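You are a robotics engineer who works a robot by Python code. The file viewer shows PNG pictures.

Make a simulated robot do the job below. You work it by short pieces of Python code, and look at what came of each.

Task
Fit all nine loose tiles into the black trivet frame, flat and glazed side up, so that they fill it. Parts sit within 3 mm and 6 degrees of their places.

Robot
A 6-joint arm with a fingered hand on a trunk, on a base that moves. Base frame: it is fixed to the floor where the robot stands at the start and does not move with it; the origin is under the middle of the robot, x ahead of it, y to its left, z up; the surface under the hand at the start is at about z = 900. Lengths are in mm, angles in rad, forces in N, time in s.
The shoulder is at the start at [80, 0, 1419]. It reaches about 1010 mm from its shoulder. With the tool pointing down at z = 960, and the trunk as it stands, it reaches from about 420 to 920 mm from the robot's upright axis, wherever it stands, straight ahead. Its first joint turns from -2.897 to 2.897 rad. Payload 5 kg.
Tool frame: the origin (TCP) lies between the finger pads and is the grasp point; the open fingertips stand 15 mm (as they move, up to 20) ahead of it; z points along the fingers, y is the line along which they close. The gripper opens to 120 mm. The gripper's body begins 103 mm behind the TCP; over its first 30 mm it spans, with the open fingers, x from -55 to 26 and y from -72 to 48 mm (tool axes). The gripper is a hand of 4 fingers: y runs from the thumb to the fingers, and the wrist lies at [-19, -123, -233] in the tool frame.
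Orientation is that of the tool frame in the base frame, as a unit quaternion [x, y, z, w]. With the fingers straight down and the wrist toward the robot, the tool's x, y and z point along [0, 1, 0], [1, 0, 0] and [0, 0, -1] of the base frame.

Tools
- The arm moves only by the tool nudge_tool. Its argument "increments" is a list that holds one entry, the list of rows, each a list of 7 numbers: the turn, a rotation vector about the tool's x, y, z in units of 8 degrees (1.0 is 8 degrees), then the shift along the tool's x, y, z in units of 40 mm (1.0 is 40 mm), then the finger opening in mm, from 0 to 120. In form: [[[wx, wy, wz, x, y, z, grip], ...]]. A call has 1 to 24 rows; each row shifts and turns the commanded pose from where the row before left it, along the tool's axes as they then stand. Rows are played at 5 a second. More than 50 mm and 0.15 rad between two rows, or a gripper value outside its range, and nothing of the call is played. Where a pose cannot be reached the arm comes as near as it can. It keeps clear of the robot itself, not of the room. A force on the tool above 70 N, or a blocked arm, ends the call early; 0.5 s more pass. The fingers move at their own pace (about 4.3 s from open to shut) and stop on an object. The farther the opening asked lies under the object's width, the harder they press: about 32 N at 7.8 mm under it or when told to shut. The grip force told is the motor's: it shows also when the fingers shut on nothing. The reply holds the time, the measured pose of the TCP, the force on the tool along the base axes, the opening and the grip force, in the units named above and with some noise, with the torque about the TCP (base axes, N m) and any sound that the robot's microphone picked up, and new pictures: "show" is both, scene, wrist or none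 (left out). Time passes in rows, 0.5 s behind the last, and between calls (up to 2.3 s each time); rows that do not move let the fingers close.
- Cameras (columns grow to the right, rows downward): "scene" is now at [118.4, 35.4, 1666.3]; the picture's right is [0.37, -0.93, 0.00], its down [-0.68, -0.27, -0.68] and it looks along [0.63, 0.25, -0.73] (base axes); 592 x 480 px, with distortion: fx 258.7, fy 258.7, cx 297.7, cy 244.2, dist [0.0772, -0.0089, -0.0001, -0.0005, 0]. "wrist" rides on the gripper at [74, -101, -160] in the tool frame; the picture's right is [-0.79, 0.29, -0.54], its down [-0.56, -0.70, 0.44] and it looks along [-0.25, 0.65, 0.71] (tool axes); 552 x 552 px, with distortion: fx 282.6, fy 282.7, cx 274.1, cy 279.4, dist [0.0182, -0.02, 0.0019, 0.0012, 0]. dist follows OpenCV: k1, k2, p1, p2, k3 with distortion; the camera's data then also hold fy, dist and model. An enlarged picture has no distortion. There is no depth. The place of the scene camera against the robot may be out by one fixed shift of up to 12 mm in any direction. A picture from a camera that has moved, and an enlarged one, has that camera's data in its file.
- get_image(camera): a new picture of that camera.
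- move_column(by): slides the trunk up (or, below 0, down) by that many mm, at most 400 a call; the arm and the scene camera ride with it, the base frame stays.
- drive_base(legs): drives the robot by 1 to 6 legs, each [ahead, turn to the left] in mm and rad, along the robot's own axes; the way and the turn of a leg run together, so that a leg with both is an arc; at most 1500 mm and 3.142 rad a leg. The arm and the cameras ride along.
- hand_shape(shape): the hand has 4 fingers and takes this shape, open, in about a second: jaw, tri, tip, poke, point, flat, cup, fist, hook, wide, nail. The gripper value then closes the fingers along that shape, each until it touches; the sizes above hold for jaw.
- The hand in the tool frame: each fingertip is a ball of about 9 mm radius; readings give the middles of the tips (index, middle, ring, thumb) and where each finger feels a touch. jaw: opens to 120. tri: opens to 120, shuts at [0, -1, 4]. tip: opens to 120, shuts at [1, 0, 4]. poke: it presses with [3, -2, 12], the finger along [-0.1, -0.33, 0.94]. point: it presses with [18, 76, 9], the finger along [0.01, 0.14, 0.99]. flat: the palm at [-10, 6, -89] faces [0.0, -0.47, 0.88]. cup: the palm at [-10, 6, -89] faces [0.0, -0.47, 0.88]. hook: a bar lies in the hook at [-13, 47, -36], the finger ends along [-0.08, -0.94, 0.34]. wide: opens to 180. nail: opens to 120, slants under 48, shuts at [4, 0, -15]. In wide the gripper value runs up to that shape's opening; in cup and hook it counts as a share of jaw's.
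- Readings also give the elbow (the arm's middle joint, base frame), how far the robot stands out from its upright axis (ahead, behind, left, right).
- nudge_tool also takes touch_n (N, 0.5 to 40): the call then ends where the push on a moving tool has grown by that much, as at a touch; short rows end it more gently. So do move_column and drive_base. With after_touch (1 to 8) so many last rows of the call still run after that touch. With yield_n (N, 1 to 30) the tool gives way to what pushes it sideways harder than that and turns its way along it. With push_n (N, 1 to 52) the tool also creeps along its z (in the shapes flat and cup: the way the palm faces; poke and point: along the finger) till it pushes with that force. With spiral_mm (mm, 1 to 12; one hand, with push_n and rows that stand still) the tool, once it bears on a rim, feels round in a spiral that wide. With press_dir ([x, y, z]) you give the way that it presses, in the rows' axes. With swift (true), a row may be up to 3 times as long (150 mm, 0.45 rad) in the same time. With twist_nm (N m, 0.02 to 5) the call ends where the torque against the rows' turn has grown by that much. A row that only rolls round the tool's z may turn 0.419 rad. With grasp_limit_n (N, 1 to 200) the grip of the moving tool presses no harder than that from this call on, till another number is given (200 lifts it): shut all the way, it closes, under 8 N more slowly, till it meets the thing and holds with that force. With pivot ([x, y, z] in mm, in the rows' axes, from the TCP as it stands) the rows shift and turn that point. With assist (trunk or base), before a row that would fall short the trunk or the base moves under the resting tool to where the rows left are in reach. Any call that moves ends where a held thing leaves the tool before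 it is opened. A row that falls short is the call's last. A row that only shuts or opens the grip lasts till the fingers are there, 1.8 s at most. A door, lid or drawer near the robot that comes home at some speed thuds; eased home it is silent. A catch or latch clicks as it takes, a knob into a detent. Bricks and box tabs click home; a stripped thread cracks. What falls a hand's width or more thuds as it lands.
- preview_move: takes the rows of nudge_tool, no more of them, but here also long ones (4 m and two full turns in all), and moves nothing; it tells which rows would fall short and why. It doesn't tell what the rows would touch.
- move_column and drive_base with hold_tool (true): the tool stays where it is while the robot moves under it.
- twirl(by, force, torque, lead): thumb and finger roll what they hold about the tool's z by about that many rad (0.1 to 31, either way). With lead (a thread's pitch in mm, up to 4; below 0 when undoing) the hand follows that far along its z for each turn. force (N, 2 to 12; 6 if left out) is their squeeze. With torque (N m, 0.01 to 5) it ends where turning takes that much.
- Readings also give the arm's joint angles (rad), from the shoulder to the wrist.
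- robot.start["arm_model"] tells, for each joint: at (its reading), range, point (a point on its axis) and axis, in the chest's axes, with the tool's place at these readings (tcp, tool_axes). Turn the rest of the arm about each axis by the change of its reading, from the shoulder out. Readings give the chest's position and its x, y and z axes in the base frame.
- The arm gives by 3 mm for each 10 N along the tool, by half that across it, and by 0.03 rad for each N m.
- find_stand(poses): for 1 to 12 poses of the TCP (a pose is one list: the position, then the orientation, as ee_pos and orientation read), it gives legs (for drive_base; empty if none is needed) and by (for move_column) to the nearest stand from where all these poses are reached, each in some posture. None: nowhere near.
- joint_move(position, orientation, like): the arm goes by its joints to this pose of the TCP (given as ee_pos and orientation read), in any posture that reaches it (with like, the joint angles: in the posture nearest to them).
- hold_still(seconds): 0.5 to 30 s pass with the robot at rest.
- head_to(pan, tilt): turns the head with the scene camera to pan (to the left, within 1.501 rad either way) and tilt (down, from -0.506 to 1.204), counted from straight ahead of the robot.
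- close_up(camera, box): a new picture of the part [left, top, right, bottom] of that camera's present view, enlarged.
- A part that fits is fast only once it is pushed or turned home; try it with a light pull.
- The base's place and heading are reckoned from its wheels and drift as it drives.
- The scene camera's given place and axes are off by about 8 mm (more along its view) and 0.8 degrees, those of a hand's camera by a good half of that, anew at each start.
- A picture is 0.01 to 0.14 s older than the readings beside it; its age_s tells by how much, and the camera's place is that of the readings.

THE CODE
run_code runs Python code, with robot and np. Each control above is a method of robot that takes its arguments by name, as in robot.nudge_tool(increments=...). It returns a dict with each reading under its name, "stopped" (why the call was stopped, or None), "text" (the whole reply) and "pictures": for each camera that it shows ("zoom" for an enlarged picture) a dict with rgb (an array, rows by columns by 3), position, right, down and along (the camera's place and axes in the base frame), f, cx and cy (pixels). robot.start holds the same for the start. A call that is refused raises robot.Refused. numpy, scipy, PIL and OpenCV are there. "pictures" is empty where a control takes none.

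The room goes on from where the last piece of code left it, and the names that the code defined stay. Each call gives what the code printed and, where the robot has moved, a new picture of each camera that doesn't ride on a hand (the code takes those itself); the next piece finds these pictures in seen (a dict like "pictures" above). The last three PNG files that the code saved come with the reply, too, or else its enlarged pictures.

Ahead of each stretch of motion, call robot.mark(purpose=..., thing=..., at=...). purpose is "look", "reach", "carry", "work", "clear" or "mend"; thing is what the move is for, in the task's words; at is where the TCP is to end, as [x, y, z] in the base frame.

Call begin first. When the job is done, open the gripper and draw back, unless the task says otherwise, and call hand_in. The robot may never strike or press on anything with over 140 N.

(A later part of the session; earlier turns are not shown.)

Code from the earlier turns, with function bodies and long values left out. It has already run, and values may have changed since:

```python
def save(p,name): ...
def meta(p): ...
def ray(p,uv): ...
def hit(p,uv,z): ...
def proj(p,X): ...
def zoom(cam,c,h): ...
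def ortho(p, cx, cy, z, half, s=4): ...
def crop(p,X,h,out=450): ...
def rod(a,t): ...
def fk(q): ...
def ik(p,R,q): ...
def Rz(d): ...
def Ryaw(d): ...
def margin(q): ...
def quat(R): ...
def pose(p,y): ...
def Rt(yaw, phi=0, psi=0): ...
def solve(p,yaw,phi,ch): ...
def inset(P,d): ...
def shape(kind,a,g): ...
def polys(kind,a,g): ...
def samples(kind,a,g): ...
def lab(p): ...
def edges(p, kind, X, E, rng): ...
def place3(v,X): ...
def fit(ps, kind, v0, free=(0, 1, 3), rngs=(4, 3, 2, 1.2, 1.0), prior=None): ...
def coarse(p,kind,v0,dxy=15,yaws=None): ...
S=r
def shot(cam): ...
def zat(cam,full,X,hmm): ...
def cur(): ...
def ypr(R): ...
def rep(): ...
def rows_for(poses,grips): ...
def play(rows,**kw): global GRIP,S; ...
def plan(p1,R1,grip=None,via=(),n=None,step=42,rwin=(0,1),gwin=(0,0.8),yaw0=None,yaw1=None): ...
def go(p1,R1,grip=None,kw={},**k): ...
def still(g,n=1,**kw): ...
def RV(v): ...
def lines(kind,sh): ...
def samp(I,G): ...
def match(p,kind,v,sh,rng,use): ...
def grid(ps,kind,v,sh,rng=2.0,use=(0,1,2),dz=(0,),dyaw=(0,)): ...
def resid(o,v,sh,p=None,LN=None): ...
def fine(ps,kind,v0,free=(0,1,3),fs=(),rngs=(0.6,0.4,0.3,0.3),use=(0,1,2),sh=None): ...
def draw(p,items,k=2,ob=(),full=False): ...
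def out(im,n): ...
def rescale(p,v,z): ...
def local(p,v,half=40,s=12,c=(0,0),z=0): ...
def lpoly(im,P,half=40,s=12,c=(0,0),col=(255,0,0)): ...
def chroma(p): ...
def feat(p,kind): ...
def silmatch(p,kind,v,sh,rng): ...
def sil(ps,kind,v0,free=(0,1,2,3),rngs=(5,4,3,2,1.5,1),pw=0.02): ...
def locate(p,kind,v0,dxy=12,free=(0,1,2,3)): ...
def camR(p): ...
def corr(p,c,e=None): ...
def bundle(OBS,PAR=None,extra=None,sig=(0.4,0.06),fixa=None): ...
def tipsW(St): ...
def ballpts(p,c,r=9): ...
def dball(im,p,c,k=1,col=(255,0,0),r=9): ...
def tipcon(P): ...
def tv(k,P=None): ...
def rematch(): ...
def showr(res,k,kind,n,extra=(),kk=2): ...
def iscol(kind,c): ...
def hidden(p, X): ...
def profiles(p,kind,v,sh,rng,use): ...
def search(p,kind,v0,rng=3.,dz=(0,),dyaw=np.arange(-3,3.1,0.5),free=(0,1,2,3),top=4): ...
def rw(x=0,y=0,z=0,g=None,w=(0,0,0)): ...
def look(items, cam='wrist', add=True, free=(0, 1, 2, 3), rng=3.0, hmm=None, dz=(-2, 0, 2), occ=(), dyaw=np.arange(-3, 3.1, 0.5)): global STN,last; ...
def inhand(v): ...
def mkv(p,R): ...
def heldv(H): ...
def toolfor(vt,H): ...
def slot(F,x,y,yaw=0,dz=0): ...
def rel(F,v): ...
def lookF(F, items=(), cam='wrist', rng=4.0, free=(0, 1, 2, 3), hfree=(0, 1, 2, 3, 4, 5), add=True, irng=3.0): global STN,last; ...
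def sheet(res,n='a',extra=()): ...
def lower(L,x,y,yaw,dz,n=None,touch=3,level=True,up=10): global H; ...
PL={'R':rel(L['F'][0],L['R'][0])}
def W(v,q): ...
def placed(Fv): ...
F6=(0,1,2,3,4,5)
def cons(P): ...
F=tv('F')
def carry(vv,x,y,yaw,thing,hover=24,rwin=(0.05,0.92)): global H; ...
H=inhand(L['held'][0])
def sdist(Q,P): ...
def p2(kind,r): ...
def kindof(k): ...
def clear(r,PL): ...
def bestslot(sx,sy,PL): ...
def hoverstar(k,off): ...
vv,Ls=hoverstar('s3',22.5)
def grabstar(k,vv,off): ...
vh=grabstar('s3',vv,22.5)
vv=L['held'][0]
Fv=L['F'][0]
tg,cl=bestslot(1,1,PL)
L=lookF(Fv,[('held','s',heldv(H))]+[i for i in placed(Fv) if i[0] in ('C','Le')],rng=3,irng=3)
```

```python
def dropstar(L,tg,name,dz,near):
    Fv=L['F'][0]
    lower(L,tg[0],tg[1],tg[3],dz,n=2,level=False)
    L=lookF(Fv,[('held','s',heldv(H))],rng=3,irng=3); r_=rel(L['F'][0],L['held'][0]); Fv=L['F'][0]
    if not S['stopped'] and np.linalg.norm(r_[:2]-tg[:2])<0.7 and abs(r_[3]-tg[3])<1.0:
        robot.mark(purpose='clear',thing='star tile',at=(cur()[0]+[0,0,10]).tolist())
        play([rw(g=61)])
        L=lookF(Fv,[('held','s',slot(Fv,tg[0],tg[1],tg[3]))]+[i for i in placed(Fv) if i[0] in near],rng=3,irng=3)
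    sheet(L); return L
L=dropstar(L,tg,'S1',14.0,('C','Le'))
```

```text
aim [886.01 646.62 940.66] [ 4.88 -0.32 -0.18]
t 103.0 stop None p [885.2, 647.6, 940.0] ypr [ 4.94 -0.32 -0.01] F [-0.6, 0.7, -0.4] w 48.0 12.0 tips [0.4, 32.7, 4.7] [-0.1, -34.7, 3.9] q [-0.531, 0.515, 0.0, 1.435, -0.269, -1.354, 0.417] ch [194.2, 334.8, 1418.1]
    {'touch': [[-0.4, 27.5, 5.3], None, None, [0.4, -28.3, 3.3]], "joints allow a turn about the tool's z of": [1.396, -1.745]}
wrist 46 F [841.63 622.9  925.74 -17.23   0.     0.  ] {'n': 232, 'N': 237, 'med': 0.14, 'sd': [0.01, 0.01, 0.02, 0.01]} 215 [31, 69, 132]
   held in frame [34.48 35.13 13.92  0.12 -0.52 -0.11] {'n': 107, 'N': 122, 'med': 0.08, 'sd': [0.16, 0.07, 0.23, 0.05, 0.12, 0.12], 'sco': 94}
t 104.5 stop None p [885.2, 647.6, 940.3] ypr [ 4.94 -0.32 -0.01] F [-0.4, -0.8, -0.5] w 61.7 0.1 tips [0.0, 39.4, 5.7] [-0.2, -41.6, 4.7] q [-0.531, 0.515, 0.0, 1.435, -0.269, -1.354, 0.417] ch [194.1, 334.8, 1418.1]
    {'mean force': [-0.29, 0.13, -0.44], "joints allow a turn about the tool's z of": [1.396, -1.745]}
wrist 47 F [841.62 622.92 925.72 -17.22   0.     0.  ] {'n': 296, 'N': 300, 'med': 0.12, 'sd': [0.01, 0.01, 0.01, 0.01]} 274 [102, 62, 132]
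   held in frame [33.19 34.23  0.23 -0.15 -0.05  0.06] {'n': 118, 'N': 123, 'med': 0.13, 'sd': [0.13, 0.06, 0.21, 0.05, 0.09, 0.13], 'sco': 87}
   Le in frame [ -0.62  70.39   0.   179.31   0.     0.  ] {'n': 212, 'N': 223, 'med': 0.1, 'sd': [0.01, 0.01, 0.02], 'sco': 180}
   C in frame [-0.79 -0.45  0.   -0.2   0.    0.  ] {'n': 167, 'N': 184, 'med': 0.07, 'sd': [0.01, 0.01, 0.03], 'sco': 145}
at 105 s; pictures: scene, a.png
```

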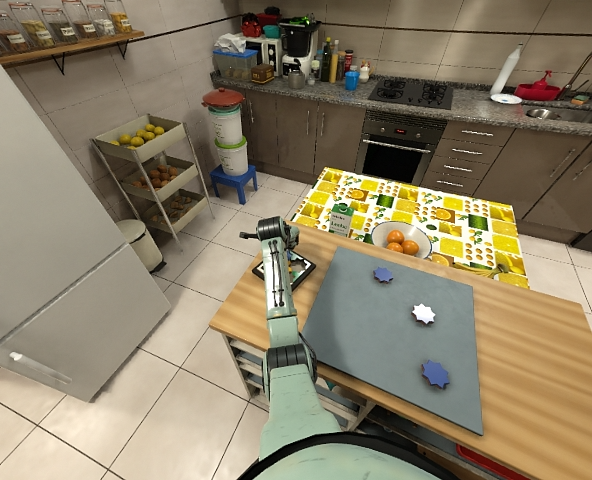

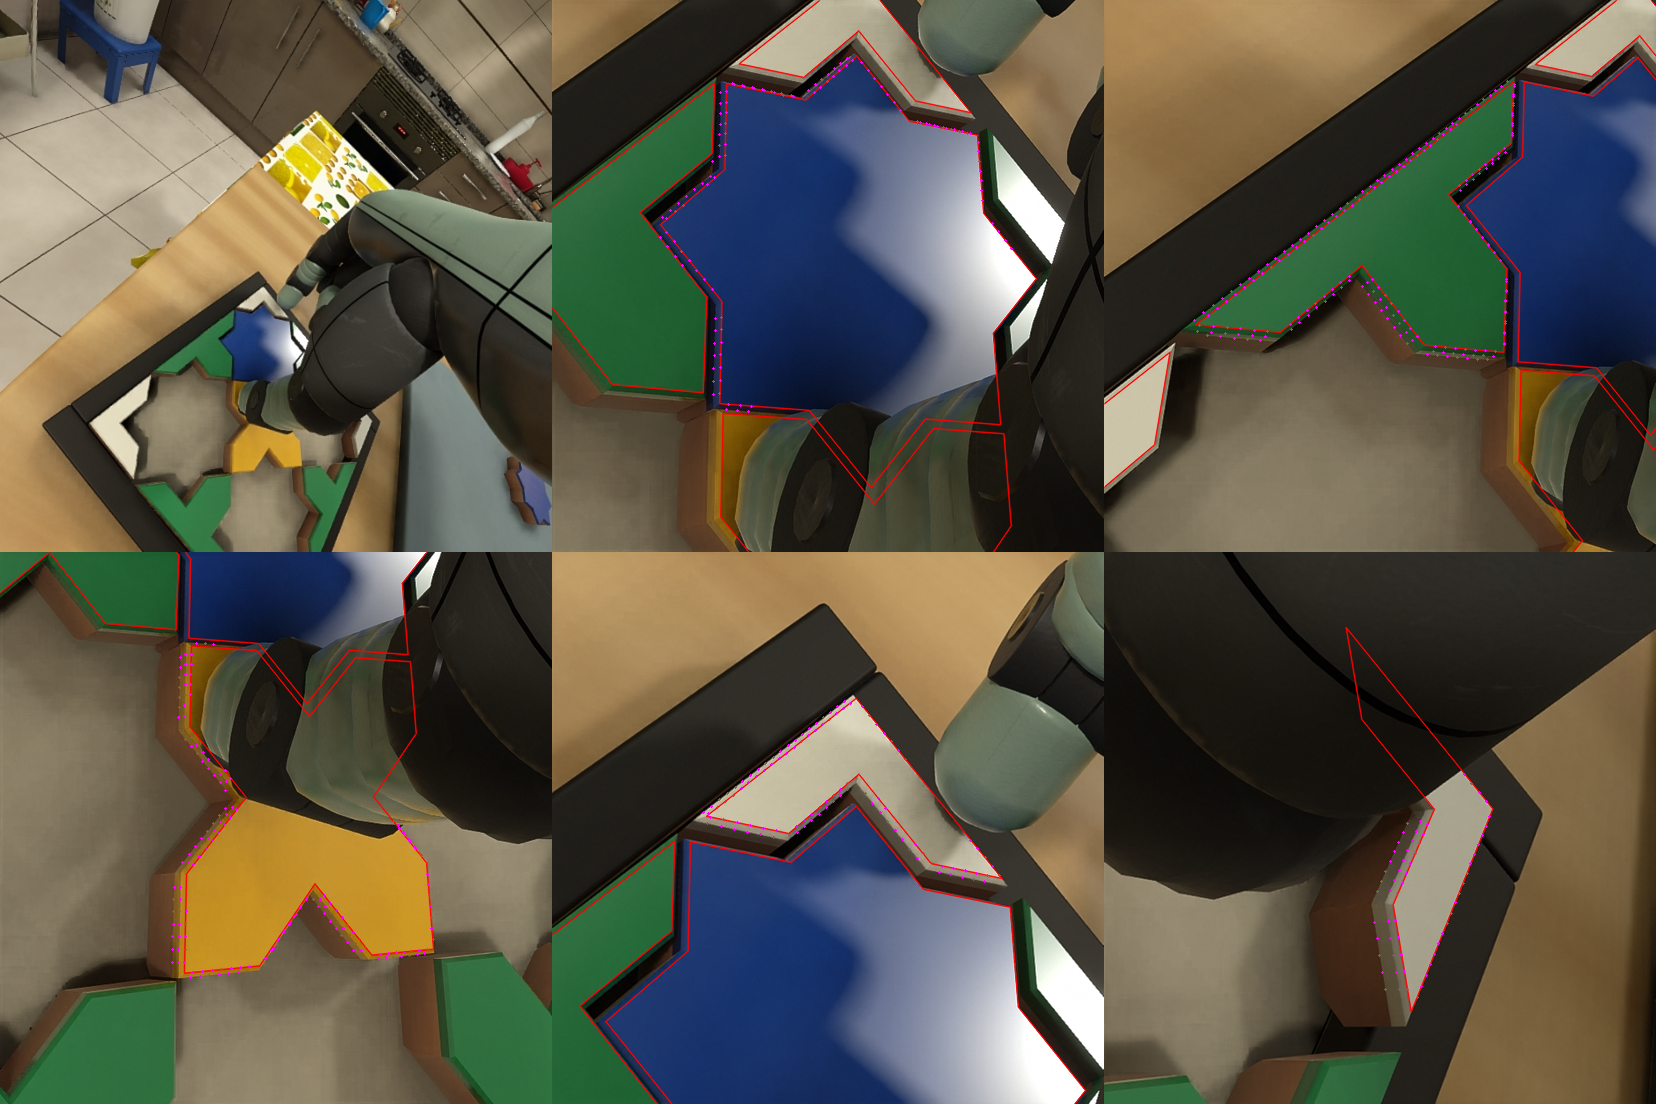

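```python
Fv=L['F'][0]; PL['S1']=rel(Fv,L['held'][0])
for k in ('C','Le'): PL[k]=rel(Fv,L[k][0])
def hoverstar(k,off):
    v=tv(k); yw=v[3]+off-0.5; gp=W(v,[0,0,2.5])
    robot.mark(purpose='reach',thing='star tile',at=gp.tolist())
    hp=W(v,[0,0,28]); p0=cur()[0]
    go(hp,Rt(yw,0,-1.0),67,via=[p0+[0,0,45],hp+[0,0,30]],rwin=(0.05,0.95),gwin=(0.05,0.8))
    L=look([(k,'s',v)],rng=6,dz=(-3,-1.5,0,1.5,3))
    vv=L[k][0]; print('tile in tool',inhand(vv)[0])
    Ls=lookF(F,placed(F),cam='scene',rng=3,add=False,irng=1.0); out(draw(Ls['F'][1][0],[],2),'b')
    return vv,Ls
vv,Ls=hoverstar('s1',22.5)
vh=grabstar('s1',vv,22.5) if np.abs(vv-tv('s1'))[:4].max()<3 else None
```

```text
t 107.4 stop None p [934.8, 287.1, 957.2] ypr [15.27 -0.66  0.07] F [0.1, 0.4, -0.3] w 65.9 0.1 tips [-0.3, 42.5, 4.8] [0.4, -42.8, 4.3] q [0.175, 0.501, 0.0, 1.504, 0.274, -1.403, -0.408] ch [194.0, 334.7, 1418.1]
    {"joints allow a turn about the tool's z of": [2.443, -1.396]}
wrist 48 s1 [936.7  286.76 927.74  -6.58   0.     0.  ] {'n': 150, 'N': 160, 'med': 0.12, 'sd': [0.05, 0.02, 0.08, 0.03], 'sco': 133}
tile in tool [-0.87  1.4  29.48]
scene 49 F [842.91 623.63 924.22 -17.18   0.     0.  ] {'n': 478, 'N': 603, 'med': 0.32, 'sd': [0.2, 0.11, 0.27, 0.03]} 288 [478]
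   R in frame [ -0.65 -71.01   0.    -0.1    0.     0.  ] {'n': 98, 'N': 159, 'med': 0.17, 'sd': [0.1, 0.06, 0.23], 'sco': 75}
   Fa in frame [70.79 -0.27  0.   89.92  0.    0.  ] {'n': 156, 'N': 185, 'med': 0.26, 'sd': [0.05, 0.09, 0.15], 'sco': 108}
   N in frame [-69.97  -1.07   0.   -89.     0.     0.  ] {'n': 218, 'N': 237, 'med': 0.37, 'sd': [0.05, 0.07, 0.12], 'sco': 128}
   Le in frame [ -0.56  70.44   0.   179.18   0.     0.  ] {'n': 214, 'N': 225, 'med': 0.24, 'sd': [0.09, 0.05, 0.13], 'sco': 136}
   C in frame [-1.02 -0.5   0.   -0.24  0.    0.  ] {'n': 198, 'N': 264, 'med': 0.26, 'sd': [0.05, 0.05, 0.12], 'sco': 134}
   S1 in frame [33.16 34.11  0.   -0.16  0.    0.  ] {'n': 179, 'N': 197, 'med': 0.25, 'sd': [0.06, 0.06, 0.13], 'sco': 131}
t 109.0 stop None p [939.7, 288.6, 929.3] ypr [15.27 -1.65  0.11] F [-0.5, 0.2, 0.3] w 65.9 0.0 tips [-0.3, 42.5, 4.8] [0.4, -42.8, 4.3] q [0.176, 0.478, 0.0, 1.452, 0.286, -1.318, -0.431] ch [194.1, 334.6, 1418.1]
    {"joints allow a turn about the tool's z of": [2.269, -1.222]}
wrist 50 s1 [937.61 288.39 929.16  -6.55   0.     0.  ] {'n': 140, 'N': 140, 'med': 0.1, 'sd': [0.06, 0.02, 0.08, 0.03], 'sco': 122}
[ 0.35 -1.47 -2.42]
t 110.8 stop None p [937.5, 287.5, 930.8] ypr [15.27 -1.74  0.18] F [0.0, 0.7, 0.3] w 49.3 12.2 tips [0.3, 33.5, 4.8] [-0.2, -35.6, 3.1] q [0.178, 0.476, 0.0, 1.464, 0.286, -1.326, -0.429] ch [194.2, 334.6, 1418.1]
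    {'mean force': [0.24, 0.01, 0.18], 'touch': [[-1.0, 27.1, 5.0], None, None, [-1.4, -28.4, 4.6]], "joints allow a turn about the tool's z of": [2.269, -1.396]}
wrist 51 held [937.96 286.31 929.59  -6.6   -0.18   0.15] {'n': 123, 'N': 124, 'med': 0.07, 'sd': [0.18, 0.03, 0.23, 0.04, 0.11, 0.11], 'sco': 110}
tips in tile frame [[ 30.5   13.96  -2.45]
 [-33.45 -12.26  -3.09]]
at 111 s; pictures: scene, b.png, a.png
```

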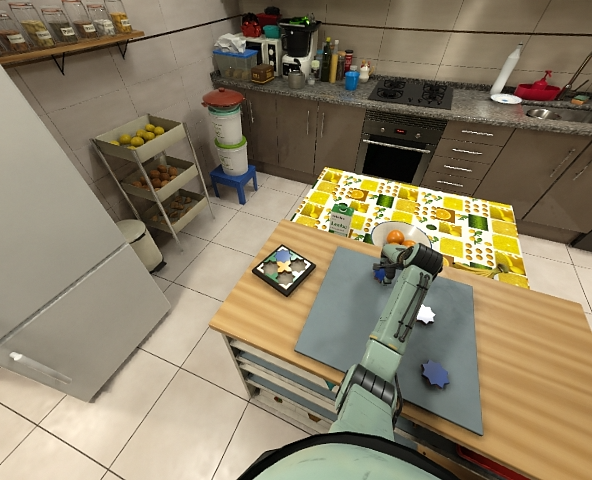

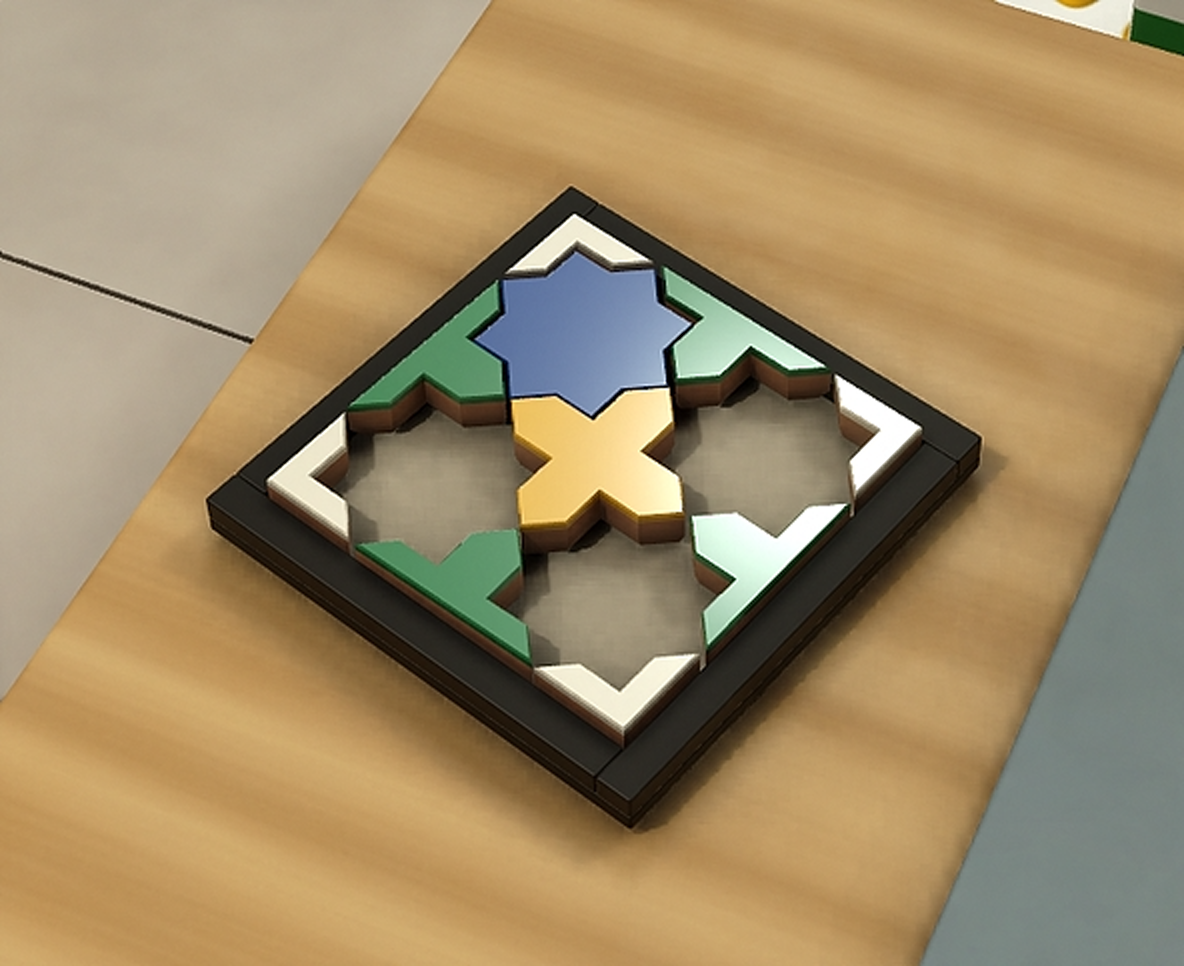

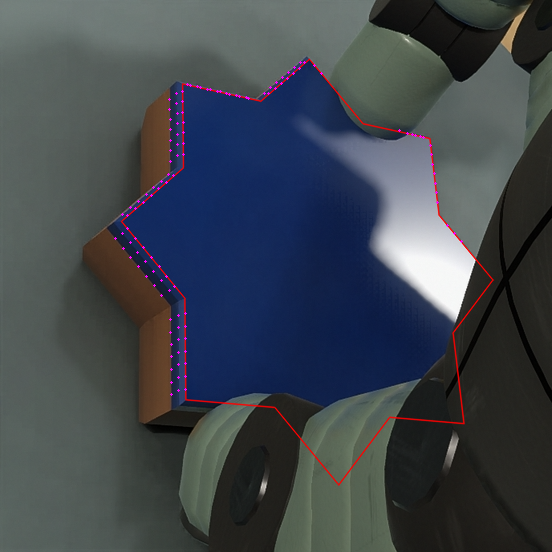

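```python
def bringstar(vh,sx,sy,near,yaw=0,bias=(0,0)):
    tg,_=bestslot(sx,sy,PL)
    play(carry(vh,tg[0],tg[1],tg[3]+yaw,'star tile',hover=22))
    L=lookF(F,[('held','s',heldv(H))]+[i for i in placed(F) if i[0] in near],rng=6,irng=3); Fv=L['F'][0]
    vv=L['held'][0]; print('tips in tile frame',(tipsW(S)-vv[:3])@RV(vv)); r_=rel(Fv,vv)
    tg,cl=bestslot(sx,sy,PL); tg[3]+=yaw; tg[:2]+=bias; print(tg,cl)
    if S['stopped'] or np.abs(r_[:2]-tg[:2]).max()>4 or abs(r_[2]-22)>3 or np.abs(r_[4:]).max()>2.5 or np.abs(Fv-F)[:3].max()>3: sheet(L); return L,tg
    lower(L,tg[0],tg[1],tg[3],15,n=4,up=-1)
    L=lookF(Fv,[('held','s',heldv(H))]+[i for i in placed(Fv) if i[0] in near],rng=3,irng=3); sheet(L); return L,tg
L,tg=bringstar(vh,-1,-1,('C','N'),bias=(0.2,0.1))
```

```text
[797.23 600.77 926.32] [ 5.07 -1.93  0.31]
13 every row is in reach
fingertips at the last pose, as now bent (base frame): [[829.0, 604.0, 944.0], [790.0, 588.0, 1014.0], [790.0, 567.0, 1022.0], [761.0, 598.0, 944.0]]
t 113.9 stop None p [795.1, 600.4, 947.6] ypr [ 5.51 -1.64  0.41] F [0.3, 0.8, -2.2] w 49.1 12.4 tips [0.3, 33.5, 4.8] [-0.2, -35.6, 3.1] q [-0.539, 0.269, 0.0, 1.84, -0.264, -1.482, 0.379] ch [194.1, 334.8, 1418.1]
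    {'touch': [[-1.5, 27.3, 4.3], None, None, [-1.0, -28.3, 3.9]], "joints allow a turn about the tool's z of": [1.222, -2.094]}
wrist 52 F [842.12 624.61 924.   -17.02   0.     0.  ] {'n': 300, 'N': 316, 'med': 0.13, 'sd': [0.02, 0.01, 0.03, 0.01]} 240 [129, 155, 16]
   held in frame [-37.56 -35.52  19.76   0.8   -0.11   0.37] {'n': 110, 'N': 127, 'med': 0.08, 'sd': [0.15, 0.05, 0.19, 0.07, 0.11, 0.15], 'sco': 96}
   N in frame [-69.96  -1.03   0.   -88.79   0.     0.  ] {'n': 237, 'N': 245, 'med': 0.05, 'sd': [0.01, 0.02, 0.02], 'sco': 185}
   C in frame [-0.76 -0.41  0.   -0.18  0.    0.  ] {'n': 147, 'N': 148, 'med': 0.09, 'sd': [0.01, 0.01, 0.02], 'sco': 141}
tips in tile frame [[ 30.78  11.37   0.23]
 [-33.24 -14.69  -0.52]]
[-34.92 -35.45   0.     0.31] 0.28
aim [797.61 599.7  942.84] [ 5.02 -2.03  0.36]
t 114.8 stop None p [799.1, 599.6, 943.9] ypr [ 4.94 -2.1  -0.09] F [0.0, -0.3, -0.8] w 49.1 11.7 tips [0.3, 33.5, 4.8] [1.2, -35.2, 3.3] q [-0.543, 0.265, 0.0, 1.827, -0.281, -1.463, 0.389] ch [194.2, 334.6, 1418.0]
    {'touch': [[-0.9, 26.4, 5.1], None, None, [0.0, -28.0, 4.5]], "joints allow a turn about the tool's z of": [1.222, -2.269]}
wrist 53 F [841.48 623.38 925.12 -17.11   0.     0.  ] {'n': 306, 'N': 321, 'med': 0.17, 'sd': [0.03, 0.01, 0.03, 0.01]} 224 [124, 162, 20]
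   held in frame [-34.25 -34.39  14.9   -0.42   0.02  -0.08] {'n': 113, 'N': 125, 'med': 0.11, 'sd': [0.15, 0.05, 0.19, 0.05, 0.11, 0.12], 'sco': 100}
   N in frame [-70.06  -0.84   0.   -88.92   0.     0.  ] {'n': 228, 'N': 237, 'med': 0.11, 'sd': [0.01, 0.02, 0.02], 'sco': 177}
   C in frame [-0.93 -0.33  0.   -0.22  0.    0.  ] {'n': 146, 'N': 146, 'med': 0.1, 'sd': [0.01, 0.01, 0.03], 'sco': 134}
at 115 s; pictures: scene, a.png
```

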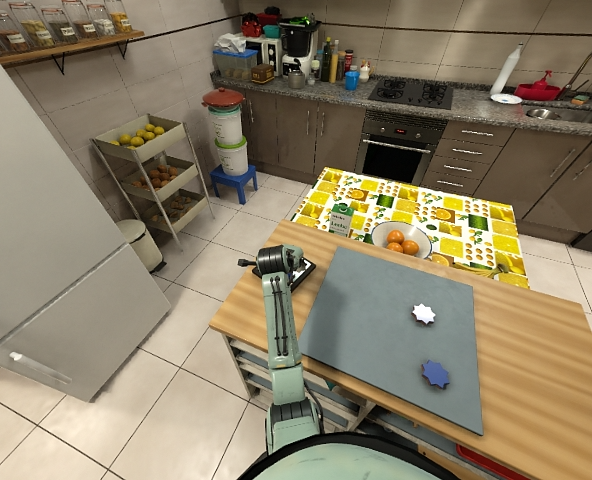

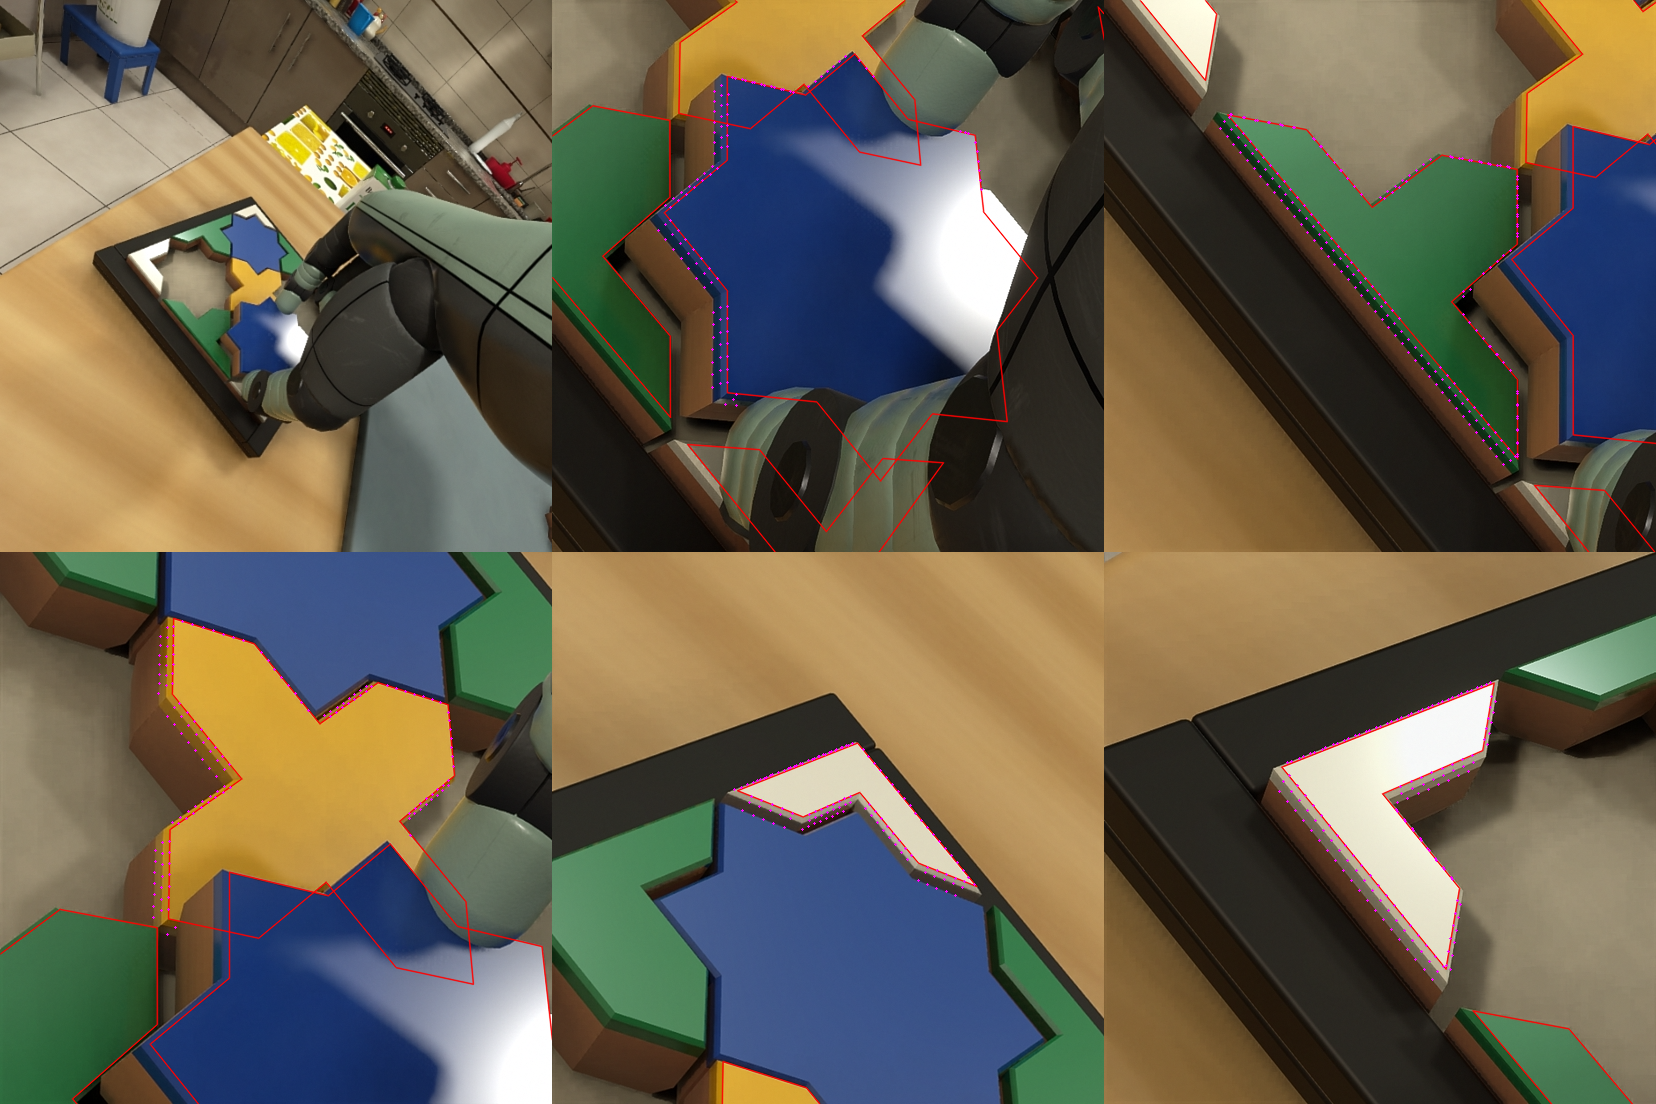

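```python
vv=L['held'][0]; tt=(tipsW(S)-vv[:3])@RV(vv); print(tt)
def dropstar(L,tg,near):
    Fv=L['F'][0]; vv=L['held'][0]; dz=10.6-((tipsW(S)-vv[:3])@RV(vv))[:,2].min(); print('dz',dz)
    lower(L,tg[0],tg[1],tg[3],dz,n=3,level=False)
    L=lookF(Fv,[('held','s',heldv(H))],rng=3,irng=3); r_=rel(L['F'][0],L['held'][0]); Fv=L['F'][0]
    if not S['stopped'] and np.linalg.norm(r_[:2]-tg[:2])<0.7 and abs(r_[3]-tg[3])<1.0:
        robot.mark(purpose='clear',thing='star tile',at=(cur()[0]+[0,0,10]).tolist())
        play([rw(g=61)])
        L=lookF(Fv,[('held','s',slot(Fv,tg[0],tg[1],tg[3]))]+[i for i in placed(Fv) if i[0] in near],rng=3,irng=3)
    sheet(L); return L
L=dropstar(L,tg,('C','N'))
```

```text
[[ 31.74  12.33   0.26]
 [-32.1  -13.11  -0.66]]
dz 11.263541059860245
aim [798.17 598.78 940.26] [ 5.67 -2.1  -0.09]
t 115.6 stop None p [796.9, 600.0, 940.3] ypr [ 5.43 -2.27  0.05] F [1.0, 0.1, 0.5] w 49.1 11.6 tips [0.3, 33.5, 4.8] [1.2, -35.2, 3.3] q [-0.541, 0.26, 0.0, 1.826, -0.274, -1.454, 0.382] ch [194.0, 334.8, 1418.1]
    {'touch': [[-1.2, 27.1, 6.1], None, None, [0.3, -30.4, 4.8]], "joints allow a turn about the tool's z of": [1.222, -2.269]}
wrist 54 F [842.2  623.67 923.47 -17.17   0.     0.  ] {'n': 299, 'N': 307, 'med': 0.12, 'sd': [0.02, 0.01, 0.03, 0.01]} 231 [130, 162, 7]
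   held in frame [-35.65 -34.97  12.27  -0.22   0.02   0.23] {'n': 108, 'N': 126, 'med': 0.11, 'sd': [0.14, 0.05, 0.2, 0.06, 0.1, 0.12], 'sco': 95}
at 116 s; pictures: scene, a.png
```

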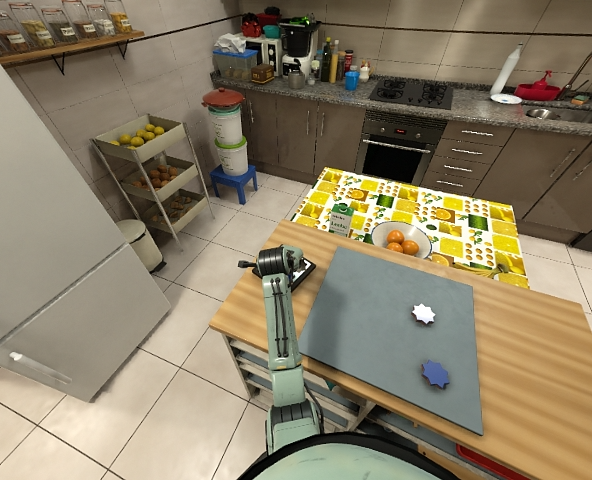

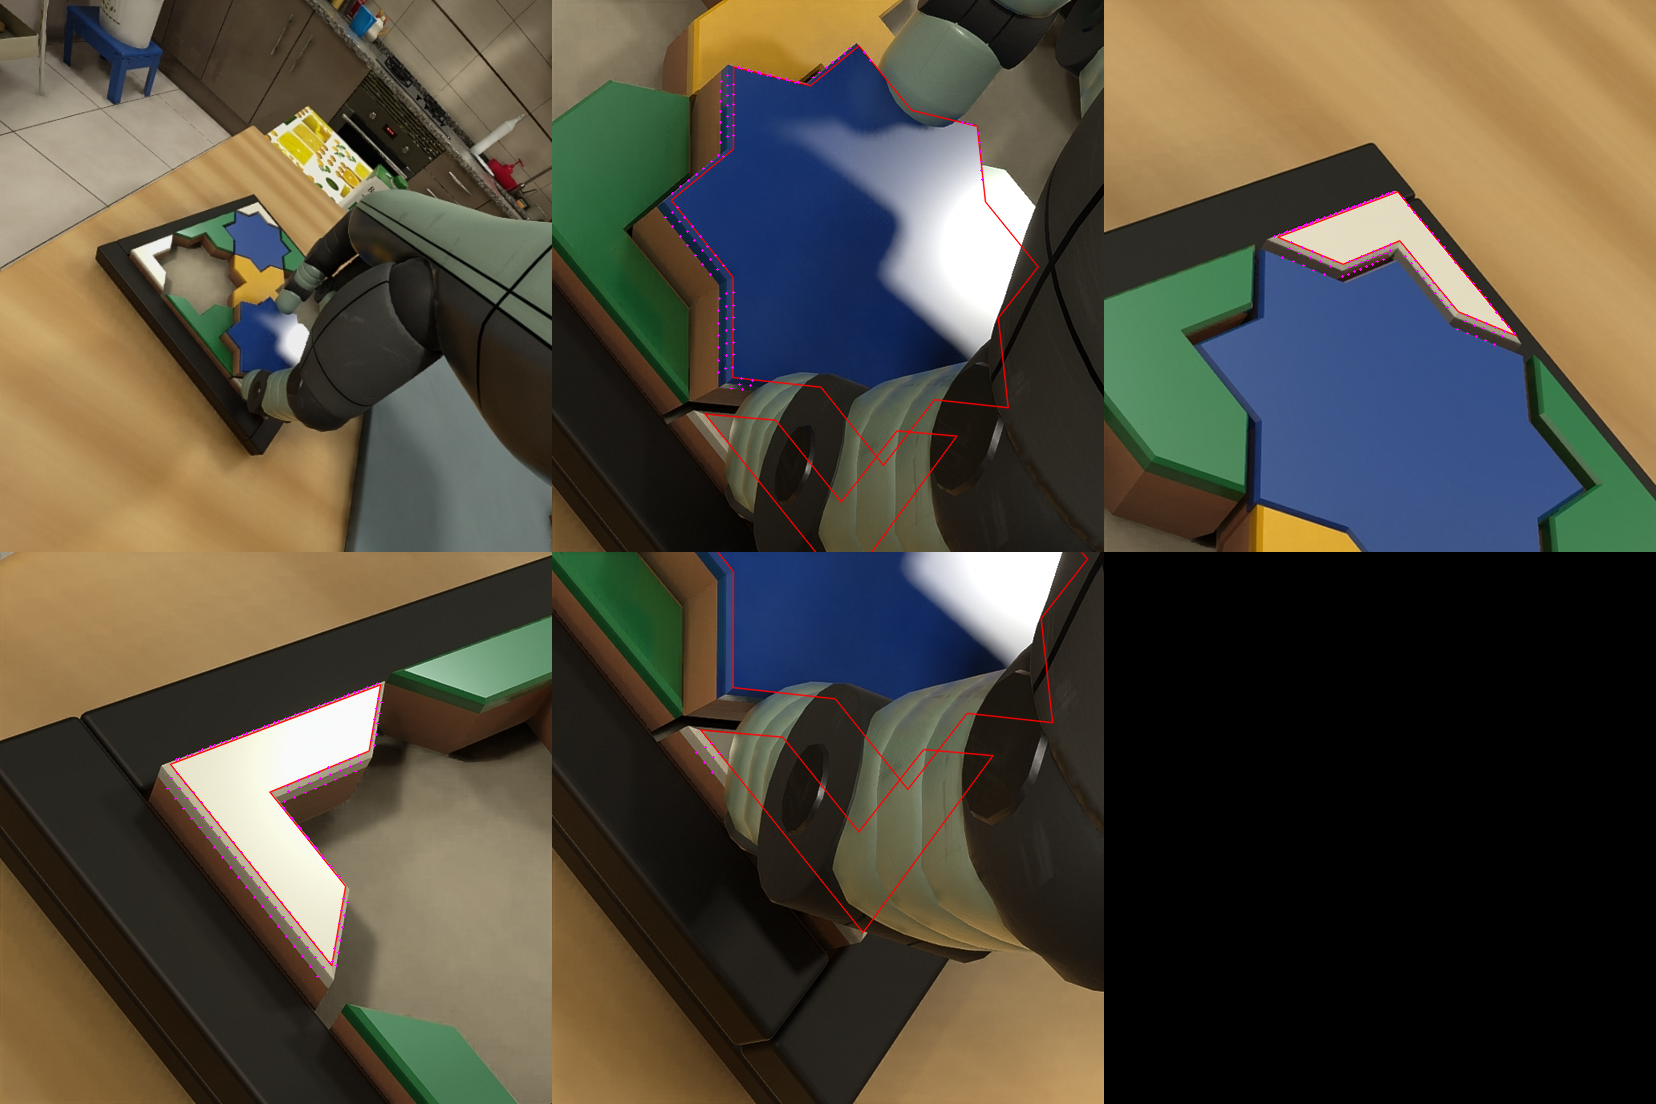

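```python
tg=np.array([-35.15,-35.1,0,0.])
L=dropstar(L,tg,('C','N','S1'))
```

```text
dz 10.865874457865358
aim [797.35 599.72 938.9 ] [ 5.65 -2.27  0.06]
t 116.8 stop stopped in row 3: the force on the tool changed by as much as was asked; the commanded pose now lies on the row's line, as far along as the tool got p [797.1, 599.6, 940.4] ypr [ 5.35 -2.11  0.06] F [0.1, 0.4, 2.2] w 48.8 11.9 tips [0.3, 33.5, 4.8] [1.2, -35.2, 3.3] q [-0.539, 0.262, 0.0, 1.826, -0.272, -1.456, 0.382] ch [193.9, 334.7, 1418.0]
    {'touch': [[-1.1, 27.4, 6.9], None, None, [0.0, -28.4, 5.0]], "joints allow a turn about the tool's z of": [1.222, -2.269], 'stopped in row 3': "the force on the tool changed by as much as was asked; the commanded pose now lies on the row's line, as far along as the tool got"}
wrist 55 F [842.19 623.62 923.74 -17.24   0.     0.  ] {'n': 300, 'N': 309, 'med': 0.11, 'sd': [0.02, 0.01, 0.03, 0.01]} 232 [129, 162, 9]
   held in frame [-35.51 -35.23  11.85  -0.31   0.13   0.06] {'n': 109, 'N': 127, 'med': 0.11, 'sd': [0.15, 0.05, 0.2, 0.06, 0.11, 0.13], 'sco': 95}
at 117 s; pictures: scene, a.png
```

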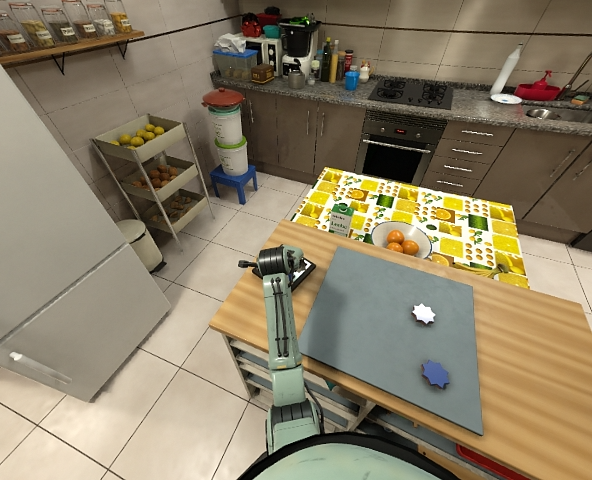

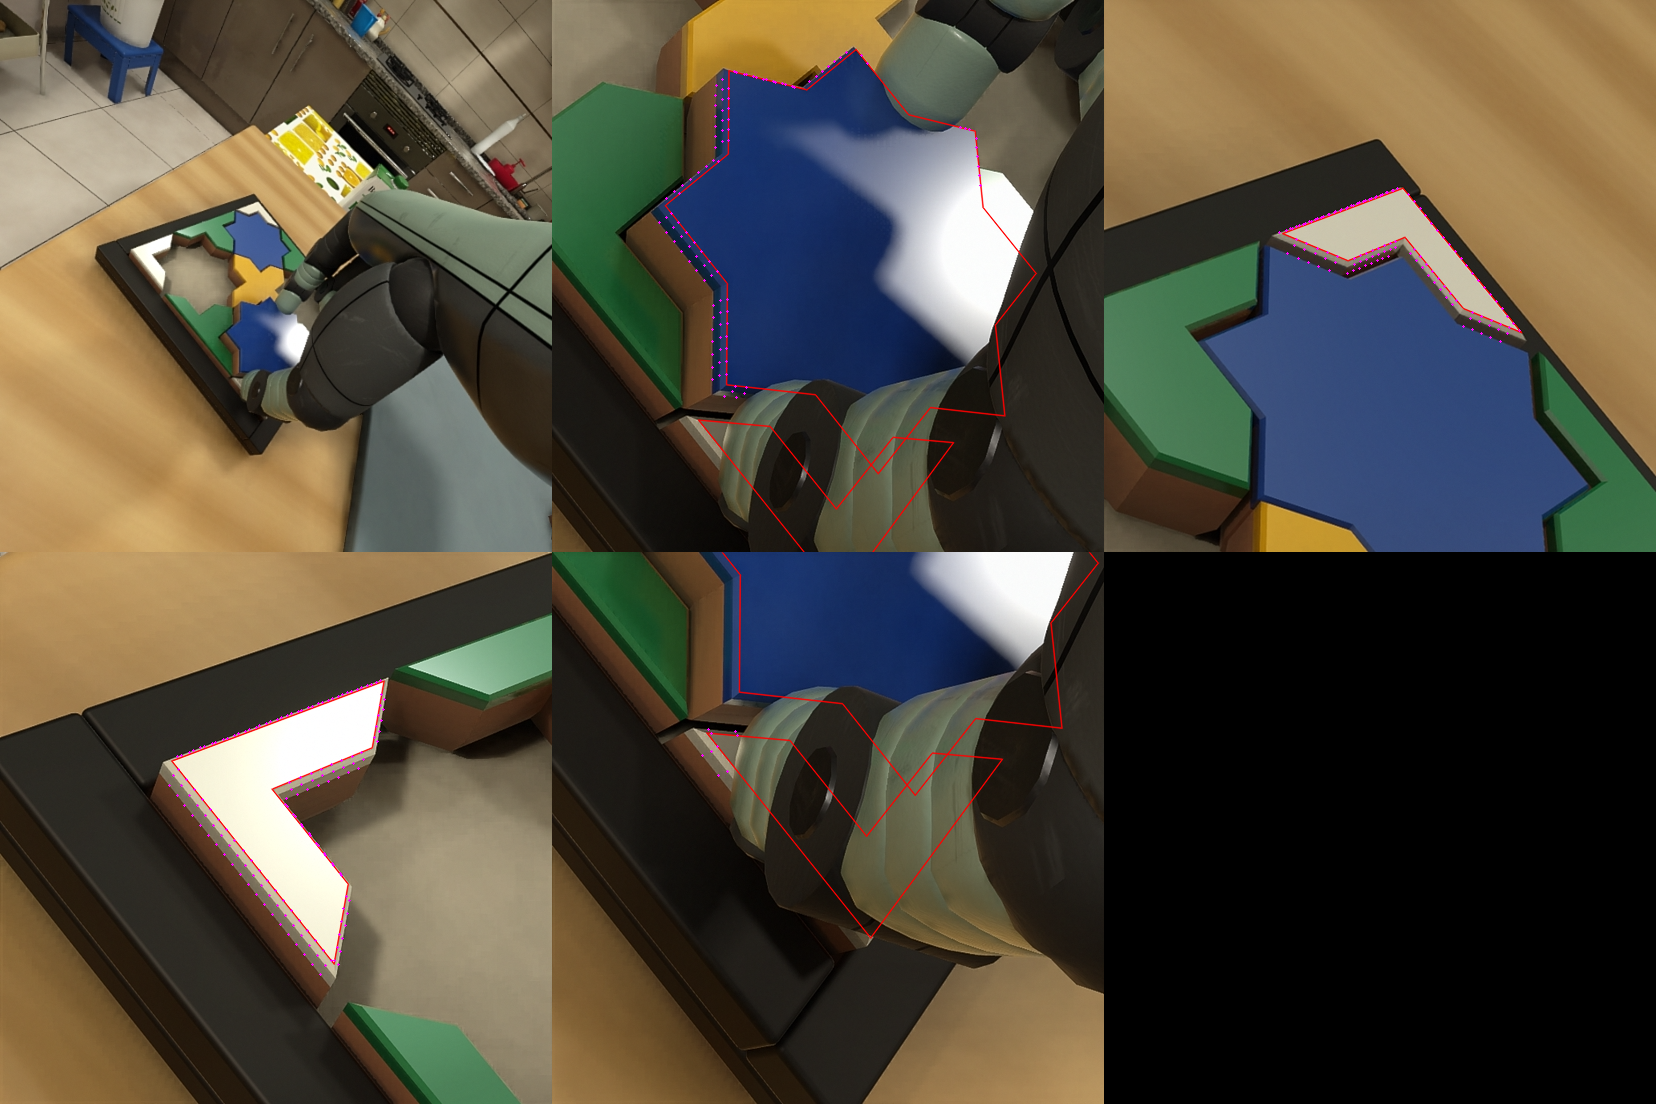

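```python
print(S['torque']); Fv=L['F'][0]
robot.mark(purpose='clear',thing='star tile',at=(cur()[0]+[0,0,10]).tolist())
play([rw(z=-1.5),rw(g=61)])
L=lookF(Fv,[('held','s',slot(Fv,-35.4,-35.3,0))]+[i for i in placed(Fv) if i[0] in ('C','N','S1')],rng=3,irng=3); sheet(L)
```

```text
[-0.02, 0.06, 0.01]
t 118.2 stop None p [798.2, 599.3, 941.5] ypr [ 5.51 -2.11  0.06] F [0.1, -0.1, -0.3] w 60.7 0.0 tips [0.4, 39.1, 4.7] [-0.2, -41.4, 3.1] q [-0.539, 0.26, 0.0, 1.827, -0.274, -1.456, 0.38] ch [194.1, 334.7, 1418.1]
    {"joints allow a turn about the tool's z of": [1.222, -2.269]}
wrist 56 F [842.04 623.53 925.44 -17.13   0.     0.  ] {'n': 311, 'N': 321, 'med': 0.12, 'sd': [0.02, 0.01, 0.03, 0.01]} 233 [129, 162, 20]
   held in frame [-36.06 -35.25   0.19  -0.17   0.06   0.09] {'n': 119, 'N': 134, 'med': 0.12, 'sd': [0.1, 0.04, 0.16, 0.04, 0.08, 0.11], 'sco': 95}
   N in frame [-70.42  -0.71   0.   -89.74   0.     0.  ] {'n': 241, 'N': 245, 'med': 0.08, 'sd': [0.01, 0.01, 0.02], 'sco': 194}
   C in frame [-0.73 -0.36  0.    0.13  0.    0.  ] {'n': 199, 'N': 199, 'med': 0.07, 'sd': [0.01, 0.01, 0.02], 'sco': 188}
   S1 in frame [33.33 34.27  0.   -0.06  0.    0.  ] {'n': 193, 'N': 203, 'med': 0.16, 'sd': [0.01, 0.01, 0.03], 'sco': 144}
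at 118 s; pictures: scene, a.png
```

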